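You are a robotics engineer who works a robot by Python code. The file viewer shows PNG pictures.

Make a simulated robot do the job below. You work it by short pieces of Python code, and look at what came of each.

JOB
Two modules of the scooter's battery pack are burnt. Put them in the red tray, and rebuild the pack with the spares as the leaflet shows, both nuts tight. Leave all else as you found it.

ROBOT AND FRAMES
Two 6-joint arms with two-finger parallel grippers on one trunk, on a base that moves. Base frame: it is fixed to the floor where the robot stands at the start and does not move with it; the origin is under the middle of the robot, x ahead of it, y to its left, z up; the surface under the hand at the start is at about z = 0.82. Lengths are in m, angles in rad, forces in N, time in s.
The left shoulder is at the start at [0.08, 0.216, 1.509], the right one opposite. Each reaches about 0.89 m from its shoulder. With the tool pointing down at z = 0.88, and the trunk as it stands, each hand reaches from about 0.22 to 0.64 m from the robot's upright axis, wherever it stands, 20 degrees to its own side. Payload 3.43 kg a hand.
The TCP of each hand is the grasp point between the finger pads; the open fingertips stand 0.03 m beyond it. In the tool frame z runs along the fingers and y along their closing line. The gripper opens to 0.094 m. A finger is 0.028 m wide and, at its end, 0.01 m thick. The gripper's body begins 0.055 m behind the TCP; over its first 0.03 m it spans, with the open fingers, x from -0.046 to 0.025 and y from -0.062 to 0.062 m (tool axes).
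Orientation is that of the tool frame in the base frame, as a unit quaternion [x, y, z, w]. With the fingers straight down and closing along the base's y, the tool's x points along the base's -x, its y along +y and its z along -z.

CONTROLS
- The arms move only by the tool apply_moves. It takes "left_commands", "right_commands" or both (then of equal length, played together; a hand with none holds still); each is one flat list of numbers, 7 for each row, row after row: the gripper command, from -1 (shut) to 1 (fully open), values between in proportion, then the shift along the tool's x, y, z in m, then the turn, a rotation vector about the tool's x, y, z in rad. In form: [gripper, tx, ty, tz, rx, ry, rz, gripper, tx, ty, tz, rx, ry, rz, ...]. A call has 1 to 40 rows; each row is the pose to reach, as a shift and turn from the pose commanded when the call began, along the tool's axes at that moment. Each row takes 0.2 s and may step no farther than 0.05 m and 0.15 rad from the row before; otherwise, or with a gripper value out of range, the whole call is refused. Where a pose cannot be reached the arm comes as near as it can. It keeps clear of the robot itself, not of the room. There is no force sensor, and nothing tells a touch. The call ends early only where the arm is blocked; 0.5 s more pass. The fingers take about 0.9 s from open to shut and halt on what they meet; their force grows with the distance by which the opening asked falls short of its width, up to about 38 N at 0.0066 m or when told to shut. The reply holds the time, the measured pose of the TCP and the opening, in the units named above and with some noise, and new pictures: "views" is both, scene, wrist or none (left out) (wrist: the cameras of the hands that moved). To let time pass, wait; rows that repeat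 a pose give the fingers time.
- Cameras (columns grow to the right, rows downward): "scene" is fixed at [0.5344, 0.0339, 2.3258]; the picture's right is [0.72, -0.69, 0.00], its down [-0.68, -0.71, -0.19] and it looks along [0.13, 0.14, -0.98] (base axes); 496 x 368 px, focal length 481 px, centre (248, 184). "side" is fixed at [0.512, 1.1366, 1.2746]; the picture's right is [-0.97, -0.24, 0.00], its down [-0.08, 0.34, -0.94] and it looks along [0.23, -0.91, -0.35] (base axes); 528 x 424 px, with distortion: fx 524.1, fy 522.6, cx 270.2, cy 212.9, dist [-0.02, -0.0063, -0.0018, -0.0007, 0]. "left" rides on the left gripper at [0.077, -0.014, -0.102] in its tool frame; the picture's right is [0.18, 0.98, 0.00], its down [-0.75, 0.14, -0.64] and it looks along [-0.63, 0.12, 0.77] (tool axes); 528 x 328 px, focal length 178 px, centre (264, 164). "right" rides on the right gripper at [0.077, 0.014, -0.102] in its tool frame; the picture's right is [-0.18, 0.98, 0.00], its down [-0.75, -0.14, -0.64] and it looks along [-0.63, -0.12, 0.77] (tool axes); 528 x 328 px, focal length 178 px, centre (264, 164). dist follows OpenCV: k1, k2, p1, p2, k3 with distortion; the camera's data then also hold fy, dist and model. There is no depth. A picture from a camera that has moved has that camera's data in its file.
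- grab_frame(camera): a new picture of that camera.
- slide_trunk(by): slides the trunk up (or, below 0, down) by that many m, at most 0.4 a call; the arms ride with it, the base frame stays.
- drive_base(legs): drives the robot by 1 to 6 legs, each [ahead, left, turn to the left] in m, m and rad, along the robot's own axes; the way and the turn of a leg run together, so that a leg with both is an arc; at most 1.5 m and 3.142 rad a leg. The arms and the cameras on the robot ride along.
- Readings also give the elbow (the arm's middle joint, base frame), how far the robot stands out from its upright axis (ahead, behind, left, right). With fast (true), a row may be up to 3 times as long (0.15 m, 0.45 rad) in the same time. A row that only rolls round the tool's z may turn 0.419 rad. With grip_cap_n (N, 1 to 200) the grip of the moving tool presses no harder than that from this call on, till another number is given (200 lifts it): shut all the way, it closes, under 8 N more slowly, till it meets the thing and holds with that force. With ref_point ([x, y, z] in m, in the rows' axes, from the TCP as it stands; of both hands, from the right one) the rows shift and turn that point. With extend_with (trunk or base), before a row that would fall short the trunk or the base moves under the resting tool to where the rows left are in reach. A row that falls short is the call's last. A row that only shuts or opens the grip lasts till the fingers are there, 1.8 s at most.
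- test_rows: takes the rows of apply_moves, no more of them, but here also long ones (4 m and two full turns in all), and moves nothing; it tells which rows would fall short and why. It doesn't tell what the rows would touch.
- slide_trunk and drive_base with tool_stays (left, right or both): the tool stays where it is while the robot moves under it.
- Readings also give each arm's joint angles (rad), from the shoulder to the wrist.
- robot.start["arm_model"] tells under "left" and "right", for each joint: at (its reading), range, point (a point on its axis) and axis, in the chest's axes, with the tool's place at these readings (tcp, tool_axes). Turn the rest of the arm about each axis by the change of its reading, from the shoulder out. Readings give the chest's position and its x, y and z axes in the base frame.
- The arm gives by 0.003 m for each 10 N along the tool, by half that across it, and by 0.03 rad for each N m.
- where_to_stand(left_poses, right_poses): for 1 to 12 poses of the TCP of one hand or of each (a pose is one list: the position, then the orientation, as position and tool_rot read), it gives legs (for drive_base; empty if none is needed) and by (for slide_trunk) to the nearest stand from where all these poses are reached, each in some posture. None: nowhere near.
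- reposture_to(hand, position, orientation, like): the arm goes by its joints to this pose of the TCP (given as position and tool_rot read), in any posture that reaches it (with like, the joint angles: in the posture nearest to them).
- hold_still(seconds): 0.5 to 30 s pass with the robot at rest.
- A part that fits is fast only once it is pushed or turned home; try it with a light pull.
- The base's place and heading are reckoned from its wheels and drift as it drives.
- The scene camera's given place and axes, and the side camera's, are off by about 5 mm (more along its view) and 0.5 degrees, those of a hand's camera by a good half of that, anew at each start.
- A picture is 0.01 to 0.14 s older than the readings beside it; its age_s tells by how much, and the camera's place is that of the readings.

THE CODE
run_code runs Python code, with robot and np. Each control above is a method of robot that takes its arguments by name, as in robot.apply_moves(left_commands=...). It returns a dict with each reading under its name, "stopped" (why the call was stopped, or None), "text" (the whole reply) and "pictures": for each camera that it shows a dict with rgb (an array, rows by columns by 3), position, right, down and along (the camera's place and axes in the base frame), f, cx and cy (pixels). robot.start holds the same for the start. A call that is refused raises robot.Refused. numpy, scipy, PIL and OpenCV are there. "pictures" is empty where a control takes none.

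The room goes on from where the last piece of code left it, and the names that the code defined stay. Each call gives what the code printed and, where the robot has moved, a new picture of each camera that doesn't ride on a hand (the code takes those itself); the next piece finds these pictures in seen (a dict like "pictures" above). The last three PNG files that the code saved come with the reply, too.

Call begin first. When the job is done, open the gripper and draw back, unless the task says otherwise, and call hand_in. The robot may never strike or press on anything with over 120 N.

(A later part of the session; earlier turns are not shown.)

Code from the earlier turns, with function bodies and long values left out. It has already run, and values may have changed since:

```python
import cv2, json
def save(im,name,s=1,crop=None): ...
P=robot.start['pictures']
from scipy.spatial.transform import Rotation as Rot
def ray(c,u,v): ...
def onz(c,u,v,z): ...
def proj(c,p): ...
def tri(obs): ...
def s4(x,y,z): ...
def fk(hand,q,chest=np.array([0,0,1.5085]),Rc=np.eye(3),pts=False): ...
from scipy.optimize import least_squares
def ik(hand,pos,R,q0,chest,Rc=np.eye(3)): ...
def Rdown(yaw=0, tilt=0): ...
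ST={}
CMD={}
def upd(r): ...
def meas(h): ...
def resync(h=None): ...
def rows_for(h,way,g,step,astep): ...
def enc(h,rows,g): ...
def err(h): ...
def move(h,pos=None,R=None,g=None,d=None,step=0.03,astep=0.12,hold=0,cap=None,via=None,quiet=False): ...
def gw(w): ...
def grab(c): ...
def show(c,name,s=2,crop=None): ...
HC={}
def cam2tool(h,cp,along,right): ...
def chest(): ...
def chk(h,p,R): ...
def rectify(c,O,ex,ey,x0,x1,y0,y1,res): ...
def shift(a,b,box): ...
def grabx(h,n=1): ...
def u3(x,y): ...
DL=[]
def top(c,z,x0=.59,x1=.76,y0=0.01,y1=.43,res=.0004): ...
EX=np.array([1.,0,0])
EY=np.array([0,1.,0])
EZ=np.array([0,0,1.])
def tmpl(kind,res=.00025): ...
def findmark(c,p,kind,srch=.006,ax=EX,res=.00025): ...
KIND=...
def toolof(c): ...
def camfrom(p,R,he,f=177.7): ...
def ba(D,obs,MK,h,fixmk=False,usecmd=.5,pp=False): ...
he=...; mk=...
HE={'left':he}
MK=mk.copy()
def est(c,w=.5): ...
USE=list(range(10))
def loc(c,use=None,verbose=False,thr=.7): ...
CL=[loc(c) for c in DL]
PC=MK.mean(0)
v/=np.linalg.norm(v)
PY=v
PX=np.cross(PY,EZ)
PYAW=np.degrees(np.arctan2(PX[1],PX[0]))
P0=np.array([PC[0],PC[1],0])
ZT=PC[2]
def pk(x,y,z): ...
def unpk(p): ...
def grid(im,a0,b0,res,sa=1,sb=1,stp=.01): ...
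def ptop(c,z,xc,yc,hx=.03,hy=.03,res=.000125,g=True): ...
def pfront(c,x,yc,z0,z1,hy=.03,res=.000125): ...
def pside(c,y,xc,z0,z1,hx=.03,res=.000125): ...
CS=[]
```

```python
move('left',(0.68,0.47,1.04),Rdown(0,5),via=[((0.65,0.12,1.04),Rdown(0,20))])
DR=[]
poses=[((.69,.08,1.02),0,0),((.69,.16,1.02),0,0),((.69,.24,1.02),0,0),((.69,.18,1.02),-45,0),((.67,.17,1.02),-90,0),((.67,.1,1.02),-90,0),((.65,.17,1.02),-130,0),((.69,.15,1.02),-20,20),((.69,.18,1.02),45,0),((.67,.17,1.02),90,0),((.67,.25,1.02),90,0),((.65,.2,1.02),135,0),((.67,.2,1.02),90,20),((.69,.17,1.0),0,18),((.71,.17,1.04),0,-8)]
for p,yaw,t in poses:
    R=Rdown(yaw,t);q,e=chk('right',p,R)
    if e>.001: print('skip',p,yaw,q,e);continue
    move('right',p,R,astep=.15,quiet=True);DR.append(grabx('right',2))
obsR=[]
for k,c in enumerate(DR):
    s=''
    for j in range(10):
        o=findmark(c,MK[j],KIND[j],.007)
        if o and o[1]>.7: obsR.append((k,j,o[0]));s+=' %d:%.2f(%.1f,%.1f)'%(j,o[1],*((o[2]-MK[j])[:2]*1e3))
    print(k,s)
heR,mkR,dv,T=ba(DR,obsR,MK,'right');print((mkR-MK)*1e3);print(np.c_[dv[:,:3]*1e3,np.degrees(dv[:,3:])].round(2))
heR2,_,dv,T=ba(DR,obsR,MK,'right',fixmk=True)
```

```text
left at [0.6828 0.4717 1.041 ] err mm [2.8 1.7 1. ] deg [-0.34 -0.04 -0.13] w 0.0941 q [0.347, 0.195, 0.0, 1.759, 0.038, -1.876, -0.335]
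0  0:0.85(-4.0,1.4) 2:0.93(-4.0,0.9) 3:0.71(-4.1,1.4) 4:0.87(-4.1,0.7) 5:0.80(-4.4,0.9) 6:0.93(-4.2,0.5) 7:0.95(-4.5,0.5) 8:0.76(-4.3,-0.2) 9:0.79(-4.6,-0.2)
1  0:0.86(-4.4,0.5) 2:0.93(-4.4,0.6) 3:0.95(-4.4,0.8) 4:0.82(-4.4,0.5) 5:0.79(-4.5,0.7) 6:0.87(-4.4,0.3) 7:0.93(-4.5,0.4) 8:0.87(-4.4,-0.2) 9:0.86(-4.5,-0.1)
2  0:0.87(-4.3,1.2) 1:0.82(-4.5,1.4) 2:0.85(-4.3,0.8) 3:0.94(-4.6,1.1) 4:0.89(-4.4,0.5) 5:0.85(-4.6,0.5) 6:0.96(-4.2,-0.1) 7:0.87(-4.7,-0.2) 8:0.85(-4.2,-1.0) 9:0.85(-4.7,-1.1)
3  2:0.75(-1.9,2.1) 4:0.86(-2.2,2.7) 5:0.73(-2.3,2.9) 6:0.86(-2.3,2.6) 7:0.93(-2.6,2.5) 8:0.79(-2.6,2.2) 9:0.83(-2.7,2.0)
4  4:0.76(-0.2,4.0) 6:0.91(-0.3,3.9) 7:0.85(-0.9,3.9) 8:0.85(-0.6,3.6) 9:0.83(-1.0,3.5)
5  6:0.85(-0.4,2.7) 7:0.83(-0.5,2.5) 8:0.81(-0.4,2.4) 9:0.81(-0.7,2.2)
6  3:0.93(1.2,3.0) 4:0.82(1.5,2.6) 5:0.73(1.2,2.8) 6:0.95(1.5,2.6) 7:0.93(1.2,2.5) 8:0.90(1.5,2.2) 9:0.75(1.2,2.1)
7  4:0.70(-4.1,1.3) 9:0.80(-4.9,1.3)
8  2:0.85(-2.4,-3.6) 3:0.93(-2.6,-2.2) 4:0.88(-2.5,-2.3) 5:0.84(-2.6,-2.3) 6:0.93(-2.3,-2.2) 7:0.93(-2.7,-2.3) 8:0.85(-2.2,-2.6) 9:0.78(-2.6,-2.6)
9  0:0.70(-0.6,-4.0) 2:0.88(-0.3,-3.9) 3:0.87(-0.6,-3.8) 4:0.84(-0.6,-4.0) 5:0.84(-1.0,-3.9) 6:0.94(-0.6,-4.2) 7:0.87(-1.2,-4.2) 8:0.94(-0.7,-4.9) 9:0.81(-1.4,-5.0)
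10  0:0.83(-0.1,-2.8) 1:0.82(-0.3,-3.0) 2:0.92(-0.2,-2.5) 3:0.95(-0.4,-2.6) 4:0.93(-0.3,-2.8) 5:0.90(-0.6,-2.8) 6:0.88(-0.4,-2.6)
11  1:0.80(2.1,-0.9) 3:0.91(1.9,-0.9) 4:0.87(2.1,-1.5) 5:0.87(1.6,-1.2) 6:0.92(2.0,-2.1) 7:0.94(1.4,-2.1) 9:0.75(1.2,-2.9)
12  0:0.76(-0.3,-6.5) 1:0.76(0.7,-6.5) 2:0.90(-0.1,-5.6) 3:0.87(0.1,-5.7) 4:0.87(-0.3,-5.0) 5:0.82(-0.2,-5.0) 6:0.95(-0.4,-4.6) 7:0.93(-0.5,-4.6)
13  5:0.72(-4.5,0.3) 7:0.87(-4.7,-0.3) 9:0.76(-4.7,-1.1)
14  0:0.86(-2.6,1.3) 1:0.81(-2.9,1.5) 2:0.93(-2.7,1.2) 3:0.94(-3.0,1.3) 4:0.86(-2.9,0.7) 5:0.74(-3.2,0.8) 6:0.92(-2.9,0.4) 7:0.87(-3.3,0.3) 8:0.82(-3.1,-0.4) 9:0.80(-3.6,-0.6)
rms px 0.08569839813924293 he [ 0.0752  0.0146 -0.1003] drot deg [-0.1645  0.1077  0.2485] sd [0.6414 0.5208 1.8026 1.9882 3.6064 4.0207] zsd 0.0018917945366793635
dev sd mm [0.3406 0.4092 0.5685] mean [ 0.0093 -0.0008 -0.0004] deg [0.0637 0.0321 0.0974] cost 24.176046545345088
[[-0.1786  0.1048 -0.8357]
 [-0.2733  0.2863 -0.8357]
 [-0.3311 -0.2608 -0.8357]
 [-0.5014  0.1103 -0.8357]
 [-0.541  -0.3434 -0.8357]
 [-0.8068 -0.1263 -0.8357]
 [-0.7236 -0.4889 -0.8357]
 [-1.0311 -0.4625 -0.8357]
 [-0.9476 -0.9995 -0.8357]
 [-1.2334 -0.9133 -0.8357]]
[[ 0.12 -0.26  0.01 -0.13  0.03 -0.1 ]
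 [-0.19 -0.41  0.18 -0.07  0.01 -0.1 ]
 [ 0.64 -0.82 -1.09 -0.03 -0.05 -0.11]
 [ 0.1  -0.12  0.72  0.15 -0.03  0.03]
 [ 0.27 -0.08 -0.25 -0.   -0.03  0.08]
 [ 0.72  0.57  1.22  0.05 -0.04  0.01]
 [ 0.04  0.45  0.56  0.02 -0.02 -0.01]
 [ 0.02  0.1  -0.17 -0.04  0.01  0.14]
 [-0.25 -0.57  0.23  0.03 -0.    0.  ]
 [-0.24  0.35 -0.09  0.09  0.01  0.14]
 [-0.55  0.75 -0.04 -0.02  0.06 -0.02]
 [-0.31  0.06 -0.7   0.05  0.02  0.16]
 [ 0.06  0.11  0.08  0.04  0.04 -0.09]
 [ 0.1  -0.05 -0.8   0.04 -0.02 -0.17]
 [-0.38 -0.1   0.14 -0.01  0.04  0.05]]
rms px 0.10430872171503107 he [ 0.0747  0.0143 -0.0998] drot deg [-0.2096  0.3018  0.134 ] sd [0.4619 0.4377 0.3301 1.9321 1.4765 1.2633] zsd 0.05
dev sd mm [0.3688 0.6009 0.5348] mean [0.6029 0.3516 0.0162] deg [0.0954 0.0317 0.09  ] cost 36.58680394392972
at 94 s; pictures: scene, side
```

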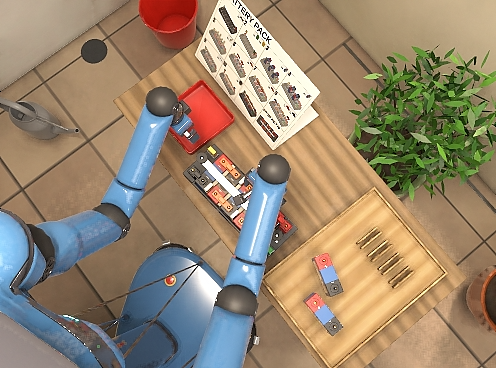

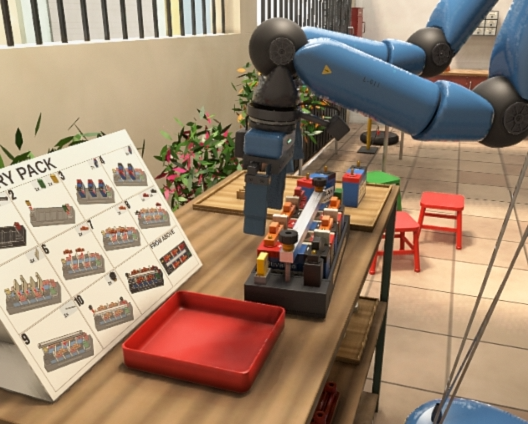

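```python
def ba2(D,obs,MK):
    n=len(D);nm=len(MK);T=[est(c) for c in D]
    def un(x):
        he={h:(HC[h][0]+x[6*i:6*i+3],HC[h][1]@Rot.from_rotvec(x[6*i+3:6*i+6]).as_matrix()) for i,h in enumerate(('left','right'))}
        mk=MK+np.c_[x[12:12+2*nm].reshape(-1,2),np.full(nm,x[12+2*nm])]
        return he,mk,x[13+2*nm:].reshape(n,6)
    def f(x):
        he,mk,dv=un(x);cams=[camfrom(T[k][0]+dv[k,:3],Rot.from_rotvec(dv[k,3:]).as_matrix()@T[k][1],he[D[k]['h']]) for k in range(n)]
        r=np.concatenate([(proj(cams[k],mk[j])-uv)/.12 for k,j,uv in obs])
        return np.r_[r,(dv[:,:3]/.0007).ravel(),(dv[:,3:]/.0015).ravel(),x[:3]/.003,x[3:6]/.006,x[6:9]/.003,x[9:12]/.006,x[12:13+2*nm]/.05]
    s=least_squares(f,np.zeros(13+2*nm+6*n),loss='soft_l1',x_scale=.001)
    he,mk,dv=un(s.x);cov=np.linalg.inv(s.jac.T@s.jac)
    print('rms',(s.fun[:2*len(obs)]*.12).std(),he['left'][0],he['right'][0],np.degrees(s.x[3:6]),np.degrees(s.x[9:12]),'sd',np.sqrt(np.diag(cov))[:12]*1e3)
    return he,mk,dv
D=DL+DR;ob=[]
for k,c in enumerate(D):
    cam=camfrom(*est(c),he if c['h']=='left' else heR);cam['rgb']=c['rgb']
    for j in range(10):
        o=findmark(cam,MK[j],KIND[j],.003)
        if o and o[1]>.75: ob.append((k,j,o[0]))
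HE,MK,dv=ba2(D,ob,MK);print(MK);print(dv[:15].mean(0)*1e3,dv[15:].mean(0)*1e3)
def toolcam(c):
    cc=camfrom(np.zeros(3),np.eye(3),HE[c['h']]);cc['rgb']=c['rgb'];return cc
ims=[]
for c in (DL[0],DR[0]):
    cc=toolcam(c)
    for s in (1,-1):
        im=rectify(cc,np.array([-.025,s*.047,-.03]),EX,EZ,0,.05-1e-9,0,.07-1e-9,.000125);ims.append(grid(im,-.025,-.03,.000125))
save(np.hstack(ims),'a.png')
```

```text
rms 0.0739249173782299 [ 0.0787 -0.0133 -0.101 ] [ 0.0753  0.0146 -0.1001] [-0.3935  0.3061  0.1681] [-0.2446  0.1297  0.2908] sd [0.3899 0.358  1.1288 1.1936 1.9724 2.2043 0.395  0.3498 1.1366 1.3344 2.0143 2.2326]
[[0.6919 0.336  0.9112]
 [0.643  0.3363 0.9112]
 [0.6915 0.2799 0.9112]
 [0.6427 0.2804 0.9112]
 [0.691  0.2242 0.9112]
 [0.6422 0.2245 0.9112]
 [0.6906 0.1683 0.9112]
 [0.6418 0.1687 0.9112]
 [0.6901 0.1125 0.9112]
 [0.6413 0.1129 0.9112]]
[-0.3141 -0.1177 -0.0327  0.0324  0.0703  0.0045] [ 0.1975  0.1095  0.0187  0.1478 -0.0493  0.1284]
at 94 s; pictures: a.png
```

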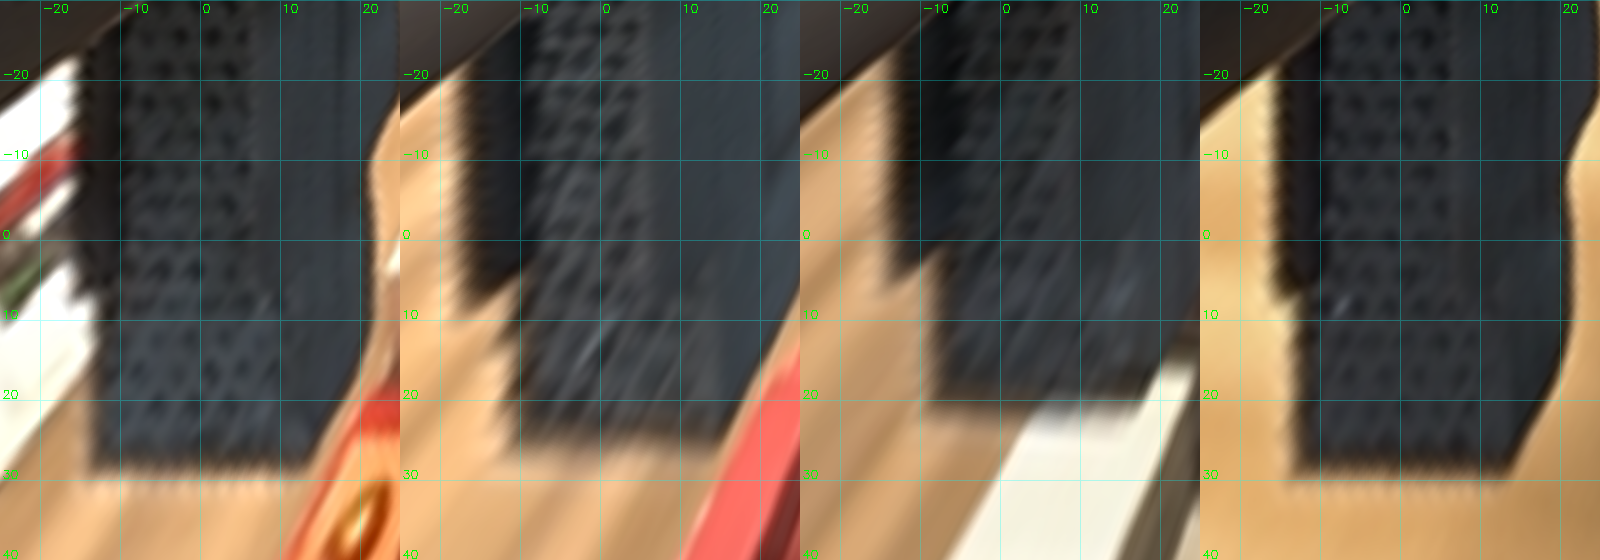

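```python
def setframe():
    global PC,PY,PX,PYAW,P0,ZT
    PC=MK.mean(0);w=np.repeat([2,1,0,-1,-2],2);v=(MK*w[:,None]).sum(0);v[2]=0;v/=np.linalg.norm(v);PY=v;PX=np.cross(PY,EZ);PYAW=np.degrees(np.arctan2(PX[1],PX[0]));P0=np.array([PC[0],PC[1],0]);ZT=PC[2]
setframe();print(PC,PYAW);print(np.array([unpk(m) for m in MK])*1e3)
CL=[loc(c) for c in DL];CR=[loc(c) for c in DR]
def darkhole(c,p,r=.0047,srch=.004,res=.000125,sign=-1):
    # centre of a round dark (sign -1) spot on a level face at height p[2]
    n=int((r*1.6)/res);m_=int(srch/res)
    xs=np.arange(-n,n+1)*res;X,Y=np.meshgrid(xs,xs);d=np.hypot(X,Y)
    t=cv2.GaussianBlur((sign*(d<r)).astype(np.float32),(0,0),4)
    im=rectify(c,p,EX,EY,-(n+m_)*res,(n+m_+.5)*res,-(n+m_)*res,(n+m_+.5)*res,res).astype(np.float32).mean(2)
    im=np.minimum(im,np.percentile(im,60))
    m=cv2.matchTemplate(im,t,cv2.TM_CCOEFF_NORMED);j,i=np.unravel_index(m.argmax(),m.shape)
    X=p+EX*(i-m_)*res+EY*(j-m_)*res
    return X,m[j,i]
for nm,y in (('L',.1575),('R',-.1575)):
    o=[]
    for c in CL+CR:
        p=pk(0,y,.955);uv=proj(c,p)
        if not(15<uv[0]<510 and 10<uv[1]<175):continue
        X,s=darkhole(c,p)
        if s>.85: o.append((c,*proj(c,X)))
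    p,r=tri(o);print(nm,unpk(p),r)
def look(h,n=1,verbose=True,use=None): return loc(grabx(h,n),verbose=verbose,use=use)
def servo(h,p,R,tol=.0005,it=4,zt=.001,verbose=True,step=.02,g=None,use=None):
    move(h,p,R,quiet=True,step=step,g=g)
    for i in range(it+1):
        c=look(h,verbose=False,use=use);e=p-c['p']
        if verbose: print('  servo',c['n'],'marks, err mm',np.round(-e*1e3,1),'deg',np.round(np.degrees(Rot.from_matrix(c['R']@R.T).as_rotvec()),2))
        if (np.linalg.norm(e[:2])<tol and abs(e[2])<zt) or i==it or c['n']<2: break
        move(h,d=e*.8,quiet=True)
    return c
def Rp(yaw=0,tilt=0): return Rdown(yaw+PYAW,tilt)
c=servo('right',pk(0,-.1575,1.0),Rp(0),g=gw(.046))
show(c,'a.png',3,(0,0,528,220))
```

```text
[0.6666 0.2244 0.9112] -0.4637829750453703
[[  24.4145  111.818   911.2088]
 [ -24.48    111.7487  911.2088]
 [  24.4543   55.7657  911.2088]
 [ -24.3756   55.8486  911.2088]
 [  24.4173   -0.0236  911.2088]
 [ -24.4424   -0.0804  911.2088]
 [  24.4144  -55.9008  911.2088]
 [ -24.3386  -55.85    911.2088]
 [  24.3625 -111.6721  911.2088]
 [ -24.4265 -111.6541  911.2088]]
L [0.0002 0.1585 0.956 ] [array([-0.1,  0.2]), array([0.1, 0.2]), array([-0.3, -0.4]), array([ 0.5, -0.3]), array([-0.2,  0.2]), array([ 0. , -0.1]), array([0.2, 0.2])]
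R [ 0.     -0.1579  0.9562] [array([-0.2, -0.1]), array([-0.6,  0.1]), array([0.2, 0.1]), array([ 0. , -0.4]), array([-0.1,  0. ]), array([ 0.4, -0.2]), array([-0.3,  0.2]), array([-0.1, -0. ]), array([ 0.3, -0.1])]
  servo 6 marks, err mm [ 1.1  1.8 -1.2] deg [0.05 0.16 0.1 ]
  servo 6 marks, err mm [0.4 0.  0.2] deg [-0.02  0.22  0.11]
at 96 s; pictures: scene, side, a.png
```

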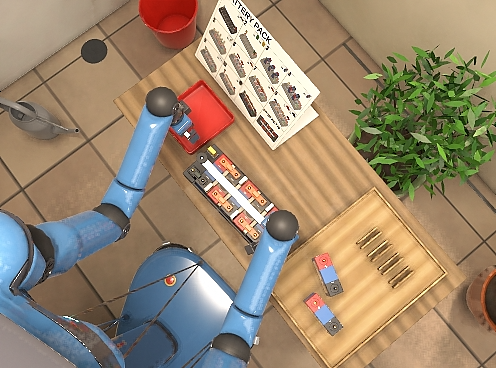

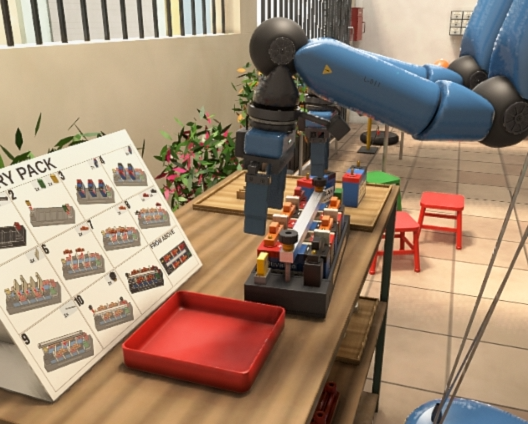

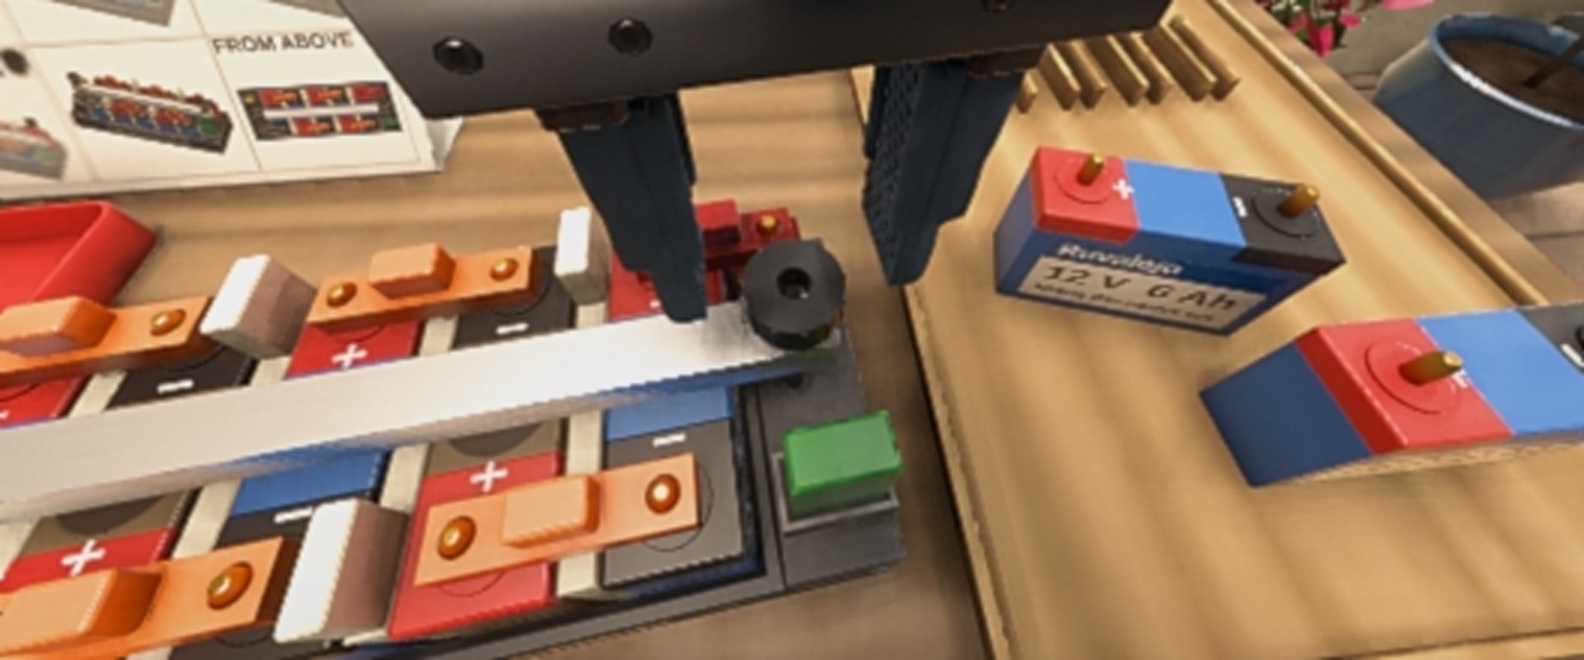

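```python
NUT={'right':-.158,'left':.1583}
def grip(h,g,cap=None,hold=1):
    move(h,g=g,cap=cap,hold=hold,quiet=True);return ST[h+'_grip_width']
def roll(h,deg,dz=0,astep=.2):
    p,R=CMD[h];n=int(np.ceil(abs(deg)/80));via=[]
    for i in range(1,n+1): via.append((p+EZ*dz*i/n,Rot.from_euler('z',deg*i/n,degrees=True).as_matrix()@R))
    return move(h,via[-1][0],via[-1][1],via=via[:-1],astep=astep,quiet=True)
def nutz(c,y,z0=.956,z1=.99):
    best=None
    for z in np.arange(z0-.003,z1,.001):
        X,s=darkhole(c,pk(0,y,z),srch=.001)
        if best is None or s>best[1]: best=(X,s)
    o,d=ray(c,*proj(c,best[0]));a=pk(0,y,0);t=((a-o)[:2]@d[:2])/(d[:2]@d[:2]);X=o+d*t
    return unpk(X),round(float(best[1]),2)
c=servo('right',pk(0,-.158,.972),Rp(-20),step=.01)
print(nutz(c,-.158))
print(grip('right',-1,cap=200))
c1=look('right');print(nutz(c1,-.158))
roll('right',70,0.0005,astep=.1);print(ST['right_joint angles'],err('right'))
c2=look('right');print(nutz(c2,-.158),ST['right_grip_width'])
show(c1,'a.png',3,(0,0,528,220));show(c2,'b.png',3,(0,0,528,220))
```

```text
servo 2 marks, err mm [-1.1  1.3 -1.6] deg [ 0.07 -0.09 -0.13]
  servo 2 marks, err mm [-0.  -1.  -0.3] deg [ 0.06 -0.02 -0.  ]
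  servo 3 marks, err mm [ 1.1 -0.1  0.3] deg [ 0.04 -0.03  0.12]
  servo 2 marks, err mm [-0.3 -0.2 -0. ] deg [ 0.02 -0.03  0.  ]
(array([ 0.0003, -0.1574,  0.9564]), 0.98)
0.028
loc [7, 9] res 0.04 tcp [0.665  0.0659 0.9716] -cmd mm [-0.4 -0.3 -1.7] deg [-0.04 -0.04 -0.01]
(array([ 0.0002, -0.1576,  0.9565]), 0.92)
[-0.401, 0.195, 0.0, 1.548, -0.002, -1.742, -0.464] (array([ 0.0006,  0.0006, -0.0009]), array([-0.0018, -0.0008,  0.0001]))
loc [1, 7, 9] res 0.07 tcp [0.6662 0.066  0.9721] -cmd mm [ 0.8 -0.1 -1.6] deg [-0.09 -0.02 -0.07]
(array([-0.0003, -0.1576,  0.9581]), 0.93) 0.028
at 103 s; pictures: scene, side, a.png, b.png
```

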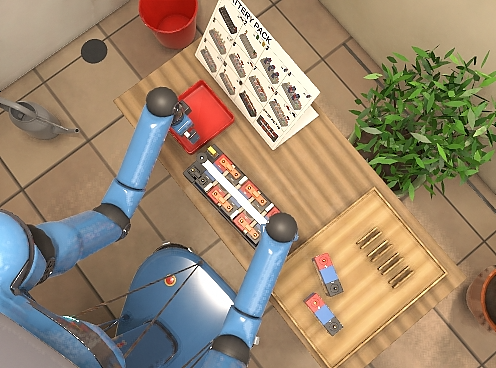

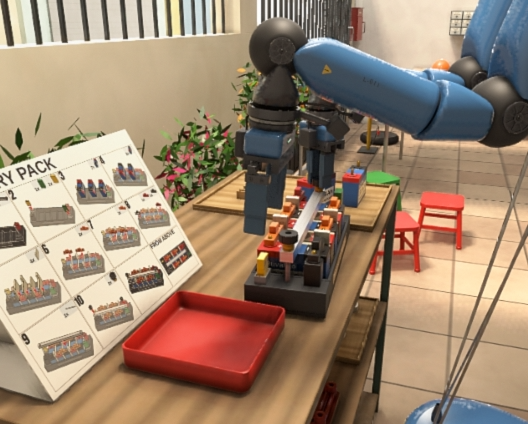

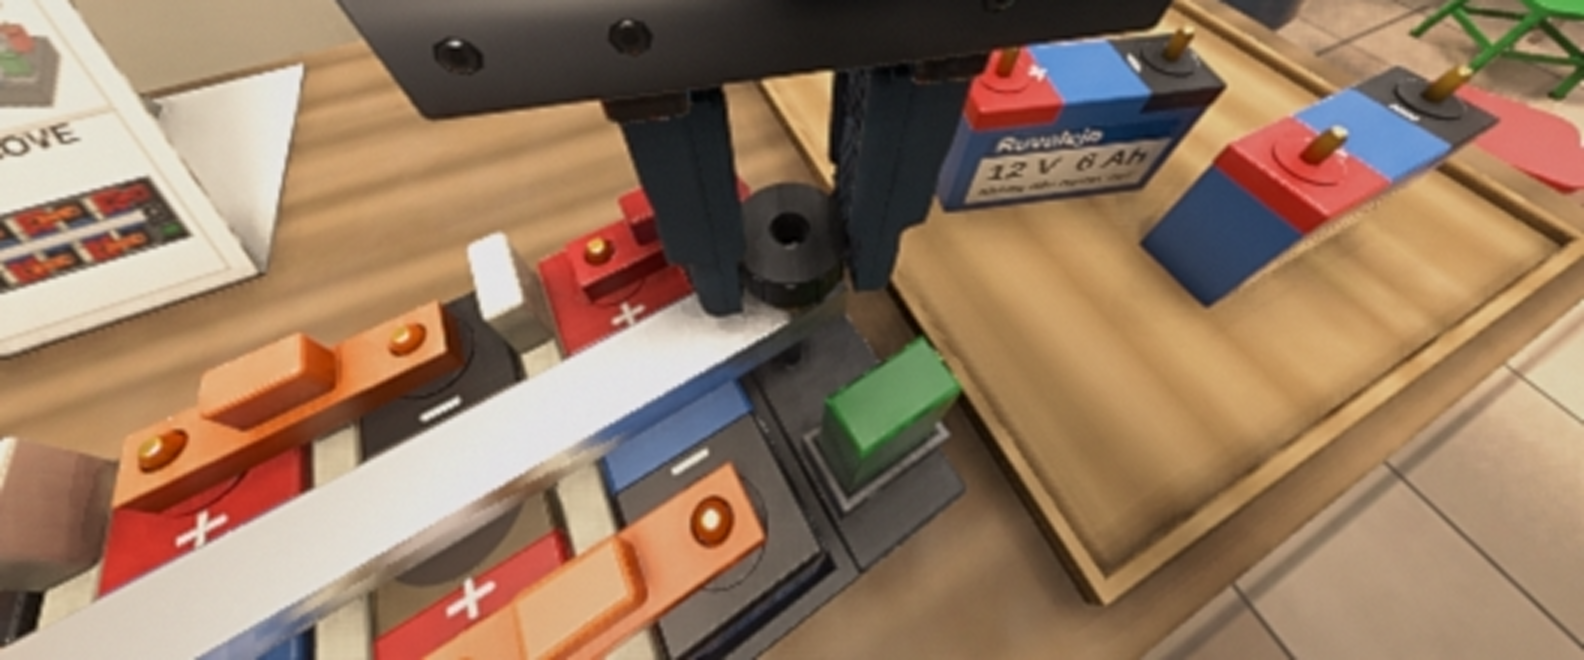

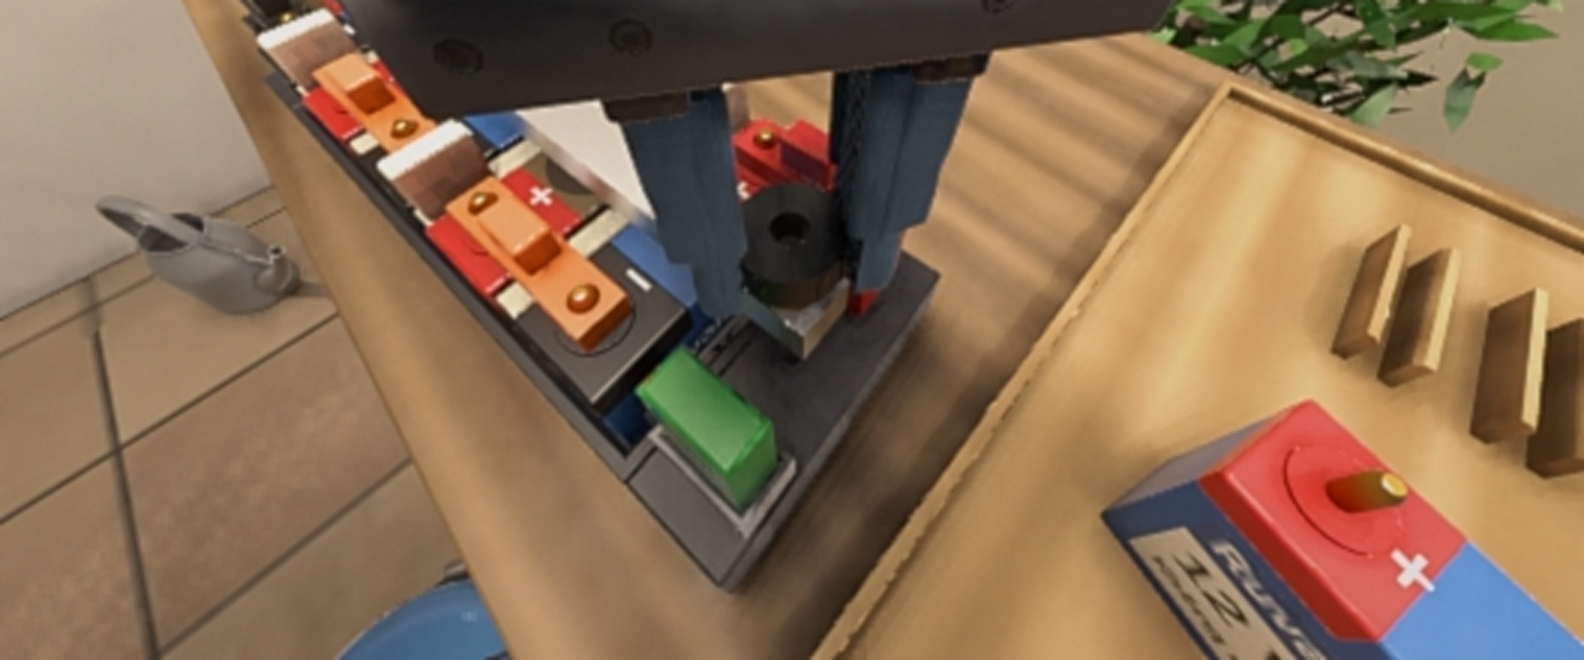

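```python
roll('right',130,0.0015);print(ST['right_joint angles'],err('right'))
c2=look('right');print(nutz(c2,-.158),ST['right_grip_width'])
grip('right',gw(.044))
roll('right',-180,astep=.4)
c3=look('right');print(nutz(c3,-.158))
show(c2,'a.png',3,(0,0,528,220));show(c3,'b.png',3,(0,0,528,220))
```

```text
[-0.4, 0.197, 0.0, 1.548, 0.0, -1.745, -2.735] (array([ 0.0009,  0.0001, -0.0017]), array([0.002 , 0.002 , 0.0001]))
loc [0, 4, 6, 8] res 0.94 tcp [0.6657 0.0675 0.9727] -cmd mm [ 0.3  1.3 -2.6] deg [-0.    0.03 -0.12]
(array([ 0.    , -0.1579,  0.956 ]), 0.6) 0.028
loc [7, 9] res 0.02 tcp [0.6654 0.0661 0.9742] -cmd mm [ 0.  -0.1 -1.1] deg [ 0.01  0.13 -0.17]
(array([ 0.0002, -0.157 ,  0.9569]), 0.97)
at 110 s; pictures: scene, side, a.png, b.png
```

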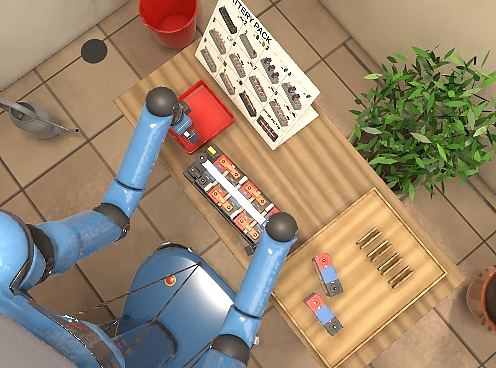

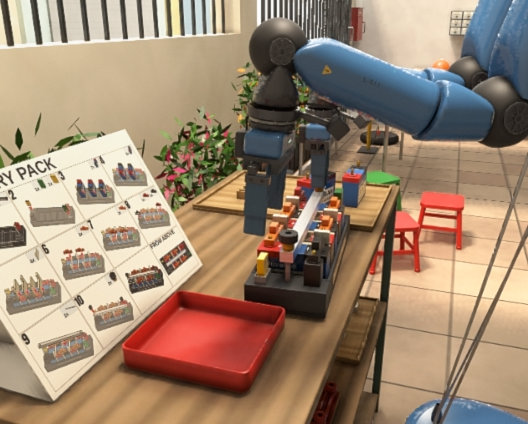

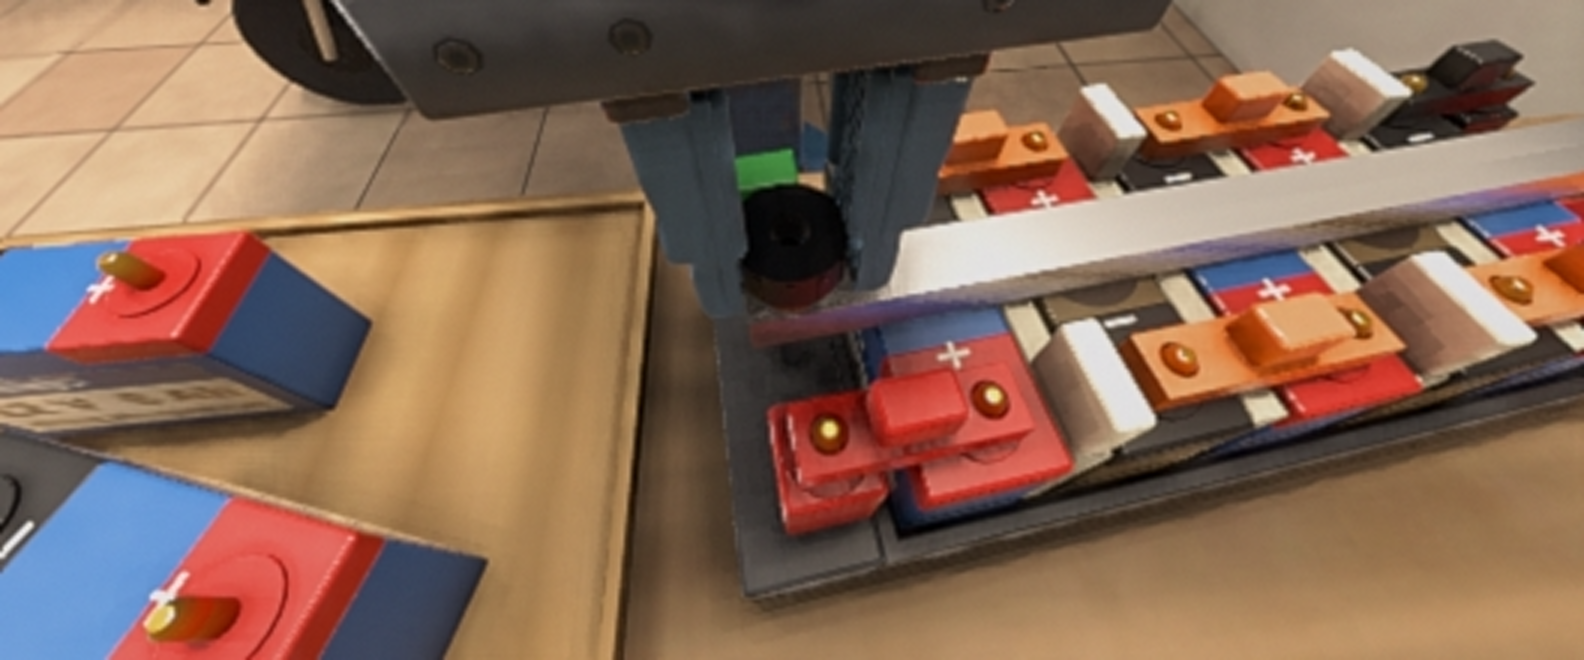

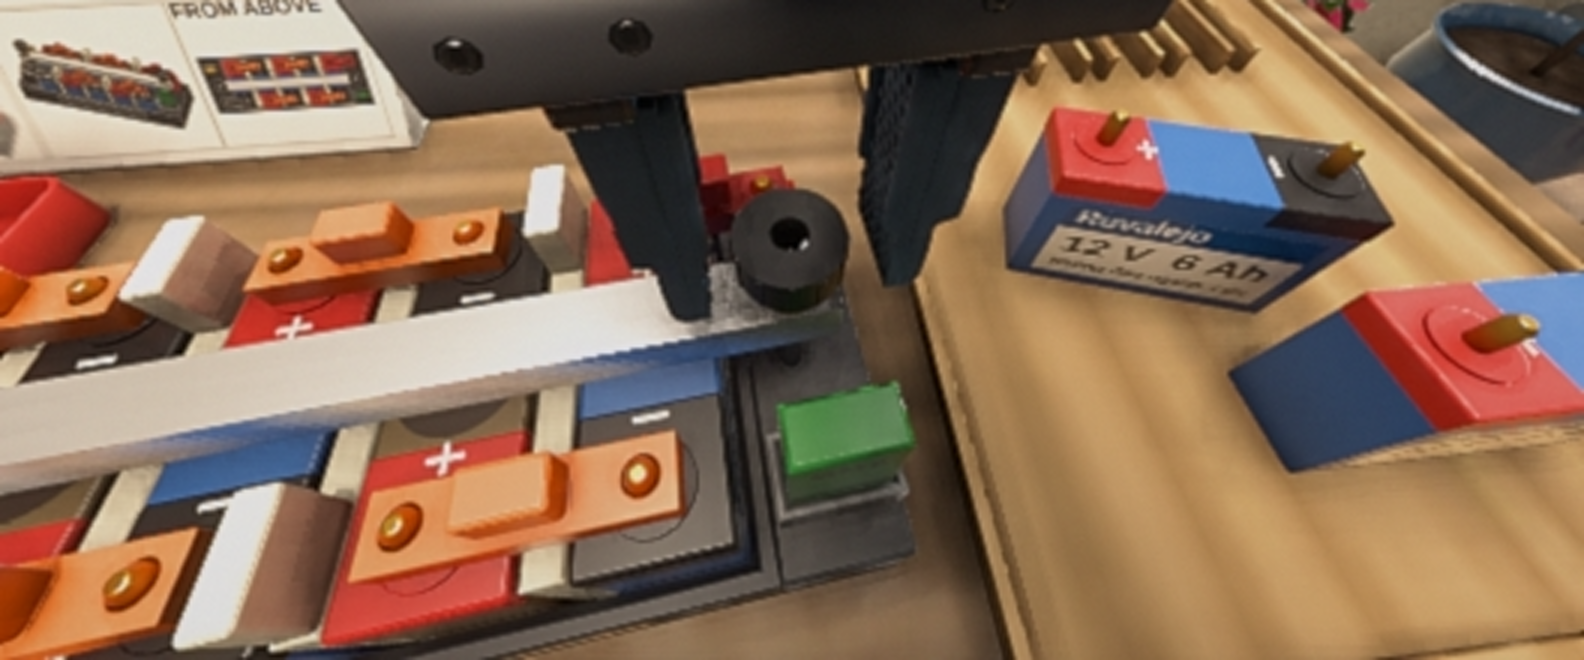

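```python
def yawof(R):
    f=-R[:,0];return np.degrees(np.arctan2(f[1],f[0]))
def q7(h): return ST[h+'_joint angles'][6]
def rollto_q7(h,q,dz=0,astep=.4):
    s=1 if h=='left' else -1
    d=np.degrees(q-q7(h))*s;roll(h,d,dz,astep);return d
def inhand(c,z0=0.005,z1=.032):
    # depth of the nut's top along the tool axis
    cc=toolcam(c);best=None
    for z in np.arange(z0,z1,.001):
        X,s=darkhole(cc,np.array([0,0,z]),srch=.001)
        if best is None or s>best[1]: best=(X,s)
    o,d=ray(cc,*proj(cc,best[0]));t=(-o[:2]@d[:2])/(d[:2]@d[:2]);return o+d*t,round(float(best[1]),2)
TURN={'right':200,'left':0}
rollto_q7('right',2.9)
print(grip('right',-1,cap=200))
TURN['right']+=rollto_q7('right',-2.9,.0013,.25);print(ST['right_joint angles'],err('right'),TURN)
grip('right',gw(.042))
rollto_q7('right',0.4)
c3=look('right');print(nutz(c3,-.158),inhand(c3))
print(grip('right',-1,cap=2.5))
move('right',d=(0,0,.007),step=.003)
c4=look('right');print(nutz(c4,-.158),inhand(c4))
show(c3,'a.png',6,(170,60,360,190));show(c4,'b.png',6,(170,60,360,190))
```

```text
0.0286
[-0.403, 0.197, 0.0, 1.555, -0.003, -1.752, -2.906] (array([ 0.0012,  0.0023, -0.001 ]), array([-0.0038, -0.0023,  0.0028])) {'right': np.float64(532.3728169553906), 'left': 0}
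loc [7, 9] res 0.03 tcp [0.6665 0.0667 0.9762] -cmd mm [ 1.2  0.5 -0.4] deg [-0.02  0.07 -0.07]
(array([ 0.0001, -0.1573,  0.9582]), 0.97) (array([-0.    ,  0.0001,  0.0196]), 0.96)
0.0302
right at [0.6653 0.0669 0.9817] err mm [-0.1  0.7 -1.9] deg [ 0.    0.23 -0.05] w 0.0304 q [-0.401, 0.199, 0.0, 1.573, 0.0, -1.773, 0.403]
loc [7, 9] res 0.04 tcp [0.6659 0.0659 0.9809] -cmd mm [ 0.5 -0.3 -2.6] deg [-0.    0.11 -0.03]
(array([ 0.0001, -0.1576,  0.9583]), 0.93) (array([-0.0002,  0.0009,  0.0236]), 0.94)
at 126 s; pictures: scene, side, a.png, b.png
```

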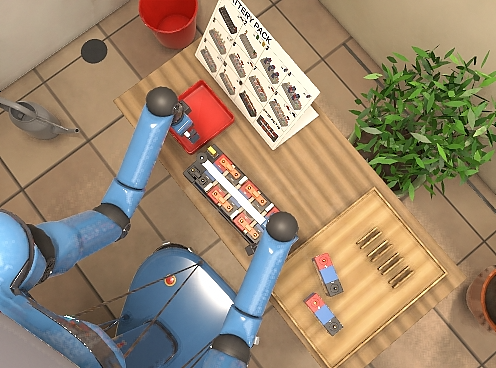

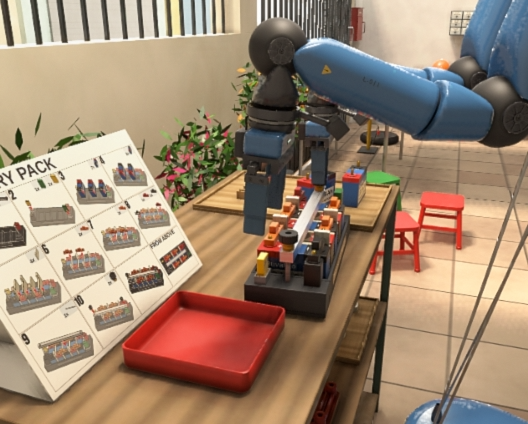

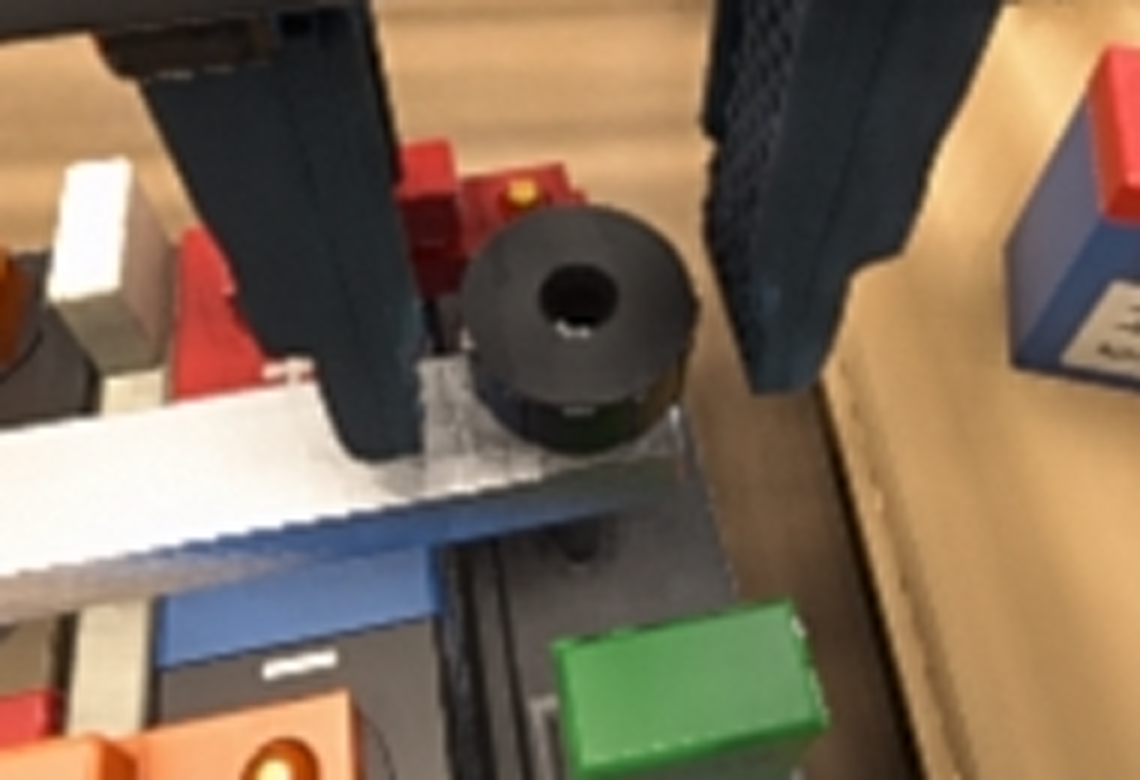

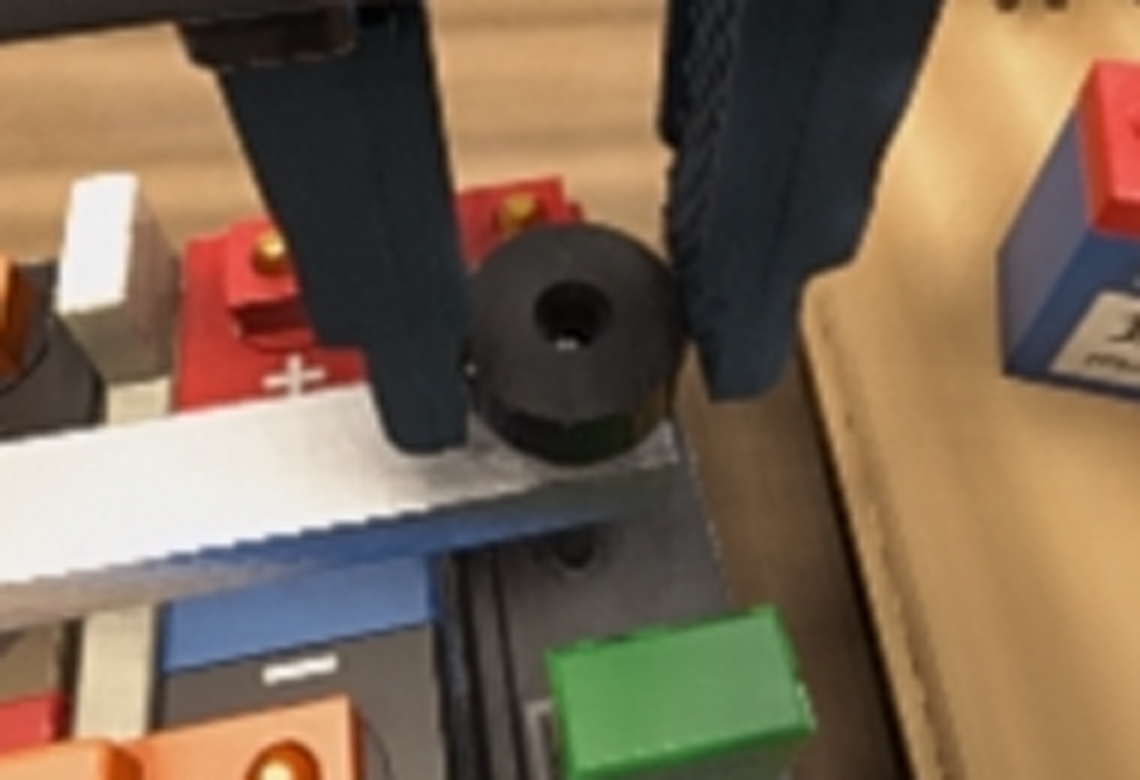

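```python
NZ={'right':.9582,'left':.956}
def q7home(h): return 0.4 if h=='right' else -0.1
def stroke_off(h):
    s=1 if h=='right' else -1;y=NUT[h]
    grip(h,gw(.042))
    c=servo(h,pk(0,y,NZ[h]+.015),Rp(0),tol=.0007,it=2,zt=.0015,verbose=False,step=.01)
    rollto_q7(h,2.9*s)
    w=grip(h,-1,cap=200)
    TURN[h]+=rollto_q7(h,-2.9*s,.0012,.25);e=err(h)
    grip(h,gw(.042))
    rollto_q7(h,q7home(h))
    c3=look(h,verbose=False);z3=nutz(c3,y,NZ[h]-.002,NZ[h]+.008);NZ[h]=z3[0][2]
    grip(h,-1,cap=2.5)
    move(h,d=(0,0,.007),step=.003,quiet=True)
    c4=look(h,verbose=False);z4=nutz(c4,y,NZ[h]-.002,NZ[h]+.012)
    print('turn',round(TURN[h]),'w',w,'err',np.round(e[0]*1e3,1),'nut',z3,'pulled',z4,'tcp',c4['p'],c4['n'])
    return z4[0][2]-z3[0][2]>.003,c4
for i in range(4):
    free,c4=stroke_off('right')
    if free:break
print(free);show(c4,'b.png',6,(170,60,360,190))
```

```text
turn 865 w 0.0295 err [2.1 1.1 0.9] nut (array([ 0.0001, -0.1573,  0.959 ]), 0.97) pulled (array([ 0.0002, -0.1571,  0.9594]), 0.95) tcp [0.6656 0.066  0.9791] 2
turn 1198 w 0.0288 err [2.  1.1 1. ] nut (array([ 0.0001, -0.1572,  0.9603]), 0.96) pulled (array([ 0.0002, -0.1569,  0.9606]), 0.94) tcp [0.6645 0.0661 0.9814] 2
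turn 1531 w 0.0287 err [1.  1.1 1.5] nut (array([ 0.0002, -0.1569,  0.9608]), 0.97) pulled (array([ 0.0002, -0.1569,  0.967 ]), 0.95) tcp [0.6655 0.0662 0.982 ] 2
True
at 180 s; pictures: scene, side, b.png
```

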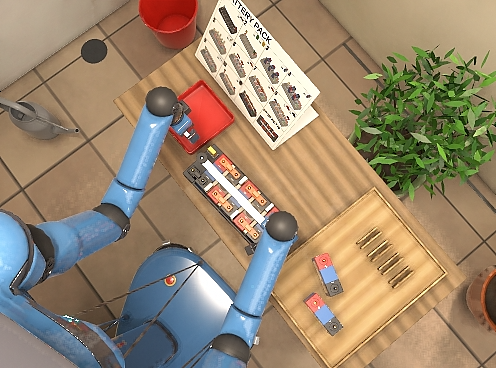

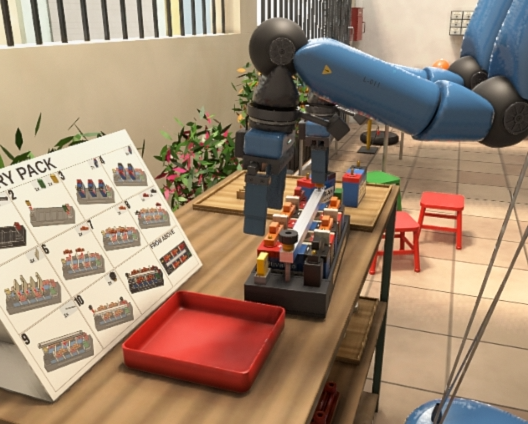

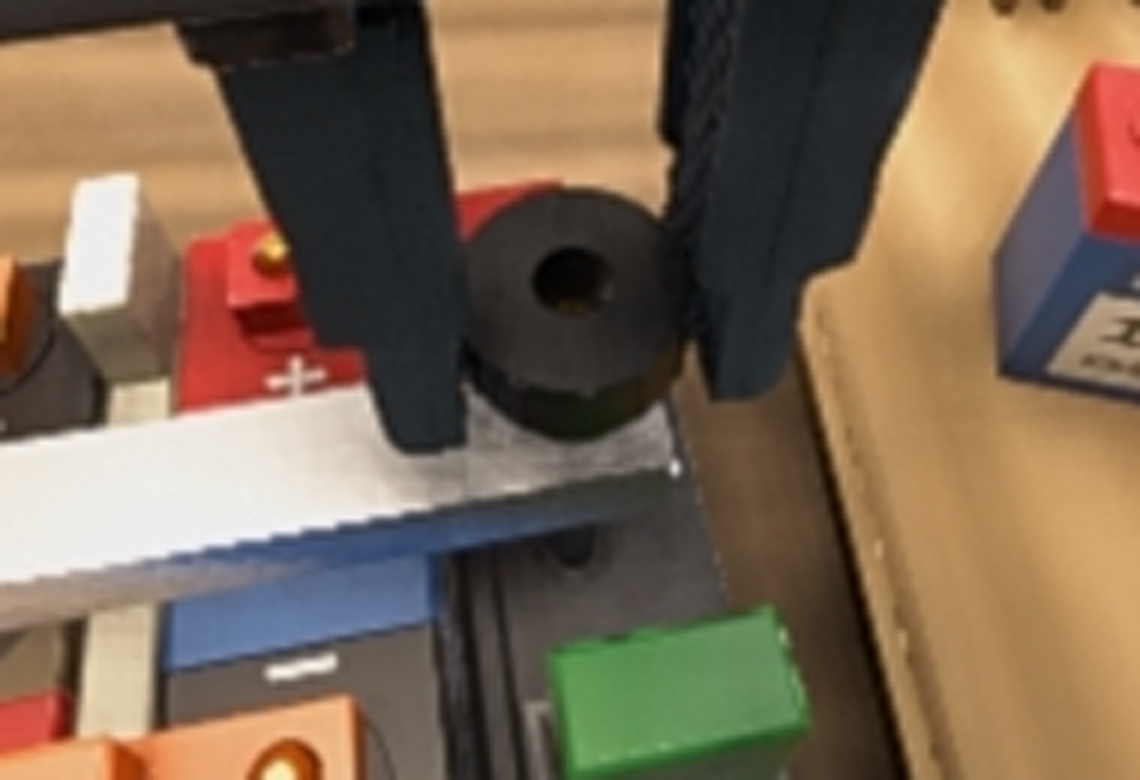

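```python
print(grip('right',-1,cap=12))
move('right',d=(0,0,.03),step=.005)
c=look('right');print(inhand(c))
NUTIN={'right':inhand(c)[0]}
show(c,'b.png',6,(170,40,360,190))
im=rectify(P['scene'],np.array([1.08,.72,.825]),-EY,-EX,0,1.15,0,.6,.0008)
save(grid(im,.72,1.08,.0008,-1,-1,.05),'a.png')
```

```text
0.0302
right at [0.665  0.068  1.0131] err mm [-0.3  1.6 -0.4] deg [-0.23  0.   -0.22] w 0.0302 q [-0.403, 0.208, 0.0, 1.658, -0.002, -1.866, 0.405]
loc [0, 2, 3, 4, 6, 7, 8, 9] res 0.27 tcp [0.6646 0.0668 1.0117] -cmd mm [-0.7  0.5 -1.8] deg [ 0.01  0.06 -0.22]
(array([-0.0001,  0.0008,  0.0157]), 0.96)
at 182 s; pictures: scene, side, b.png, a.png
```

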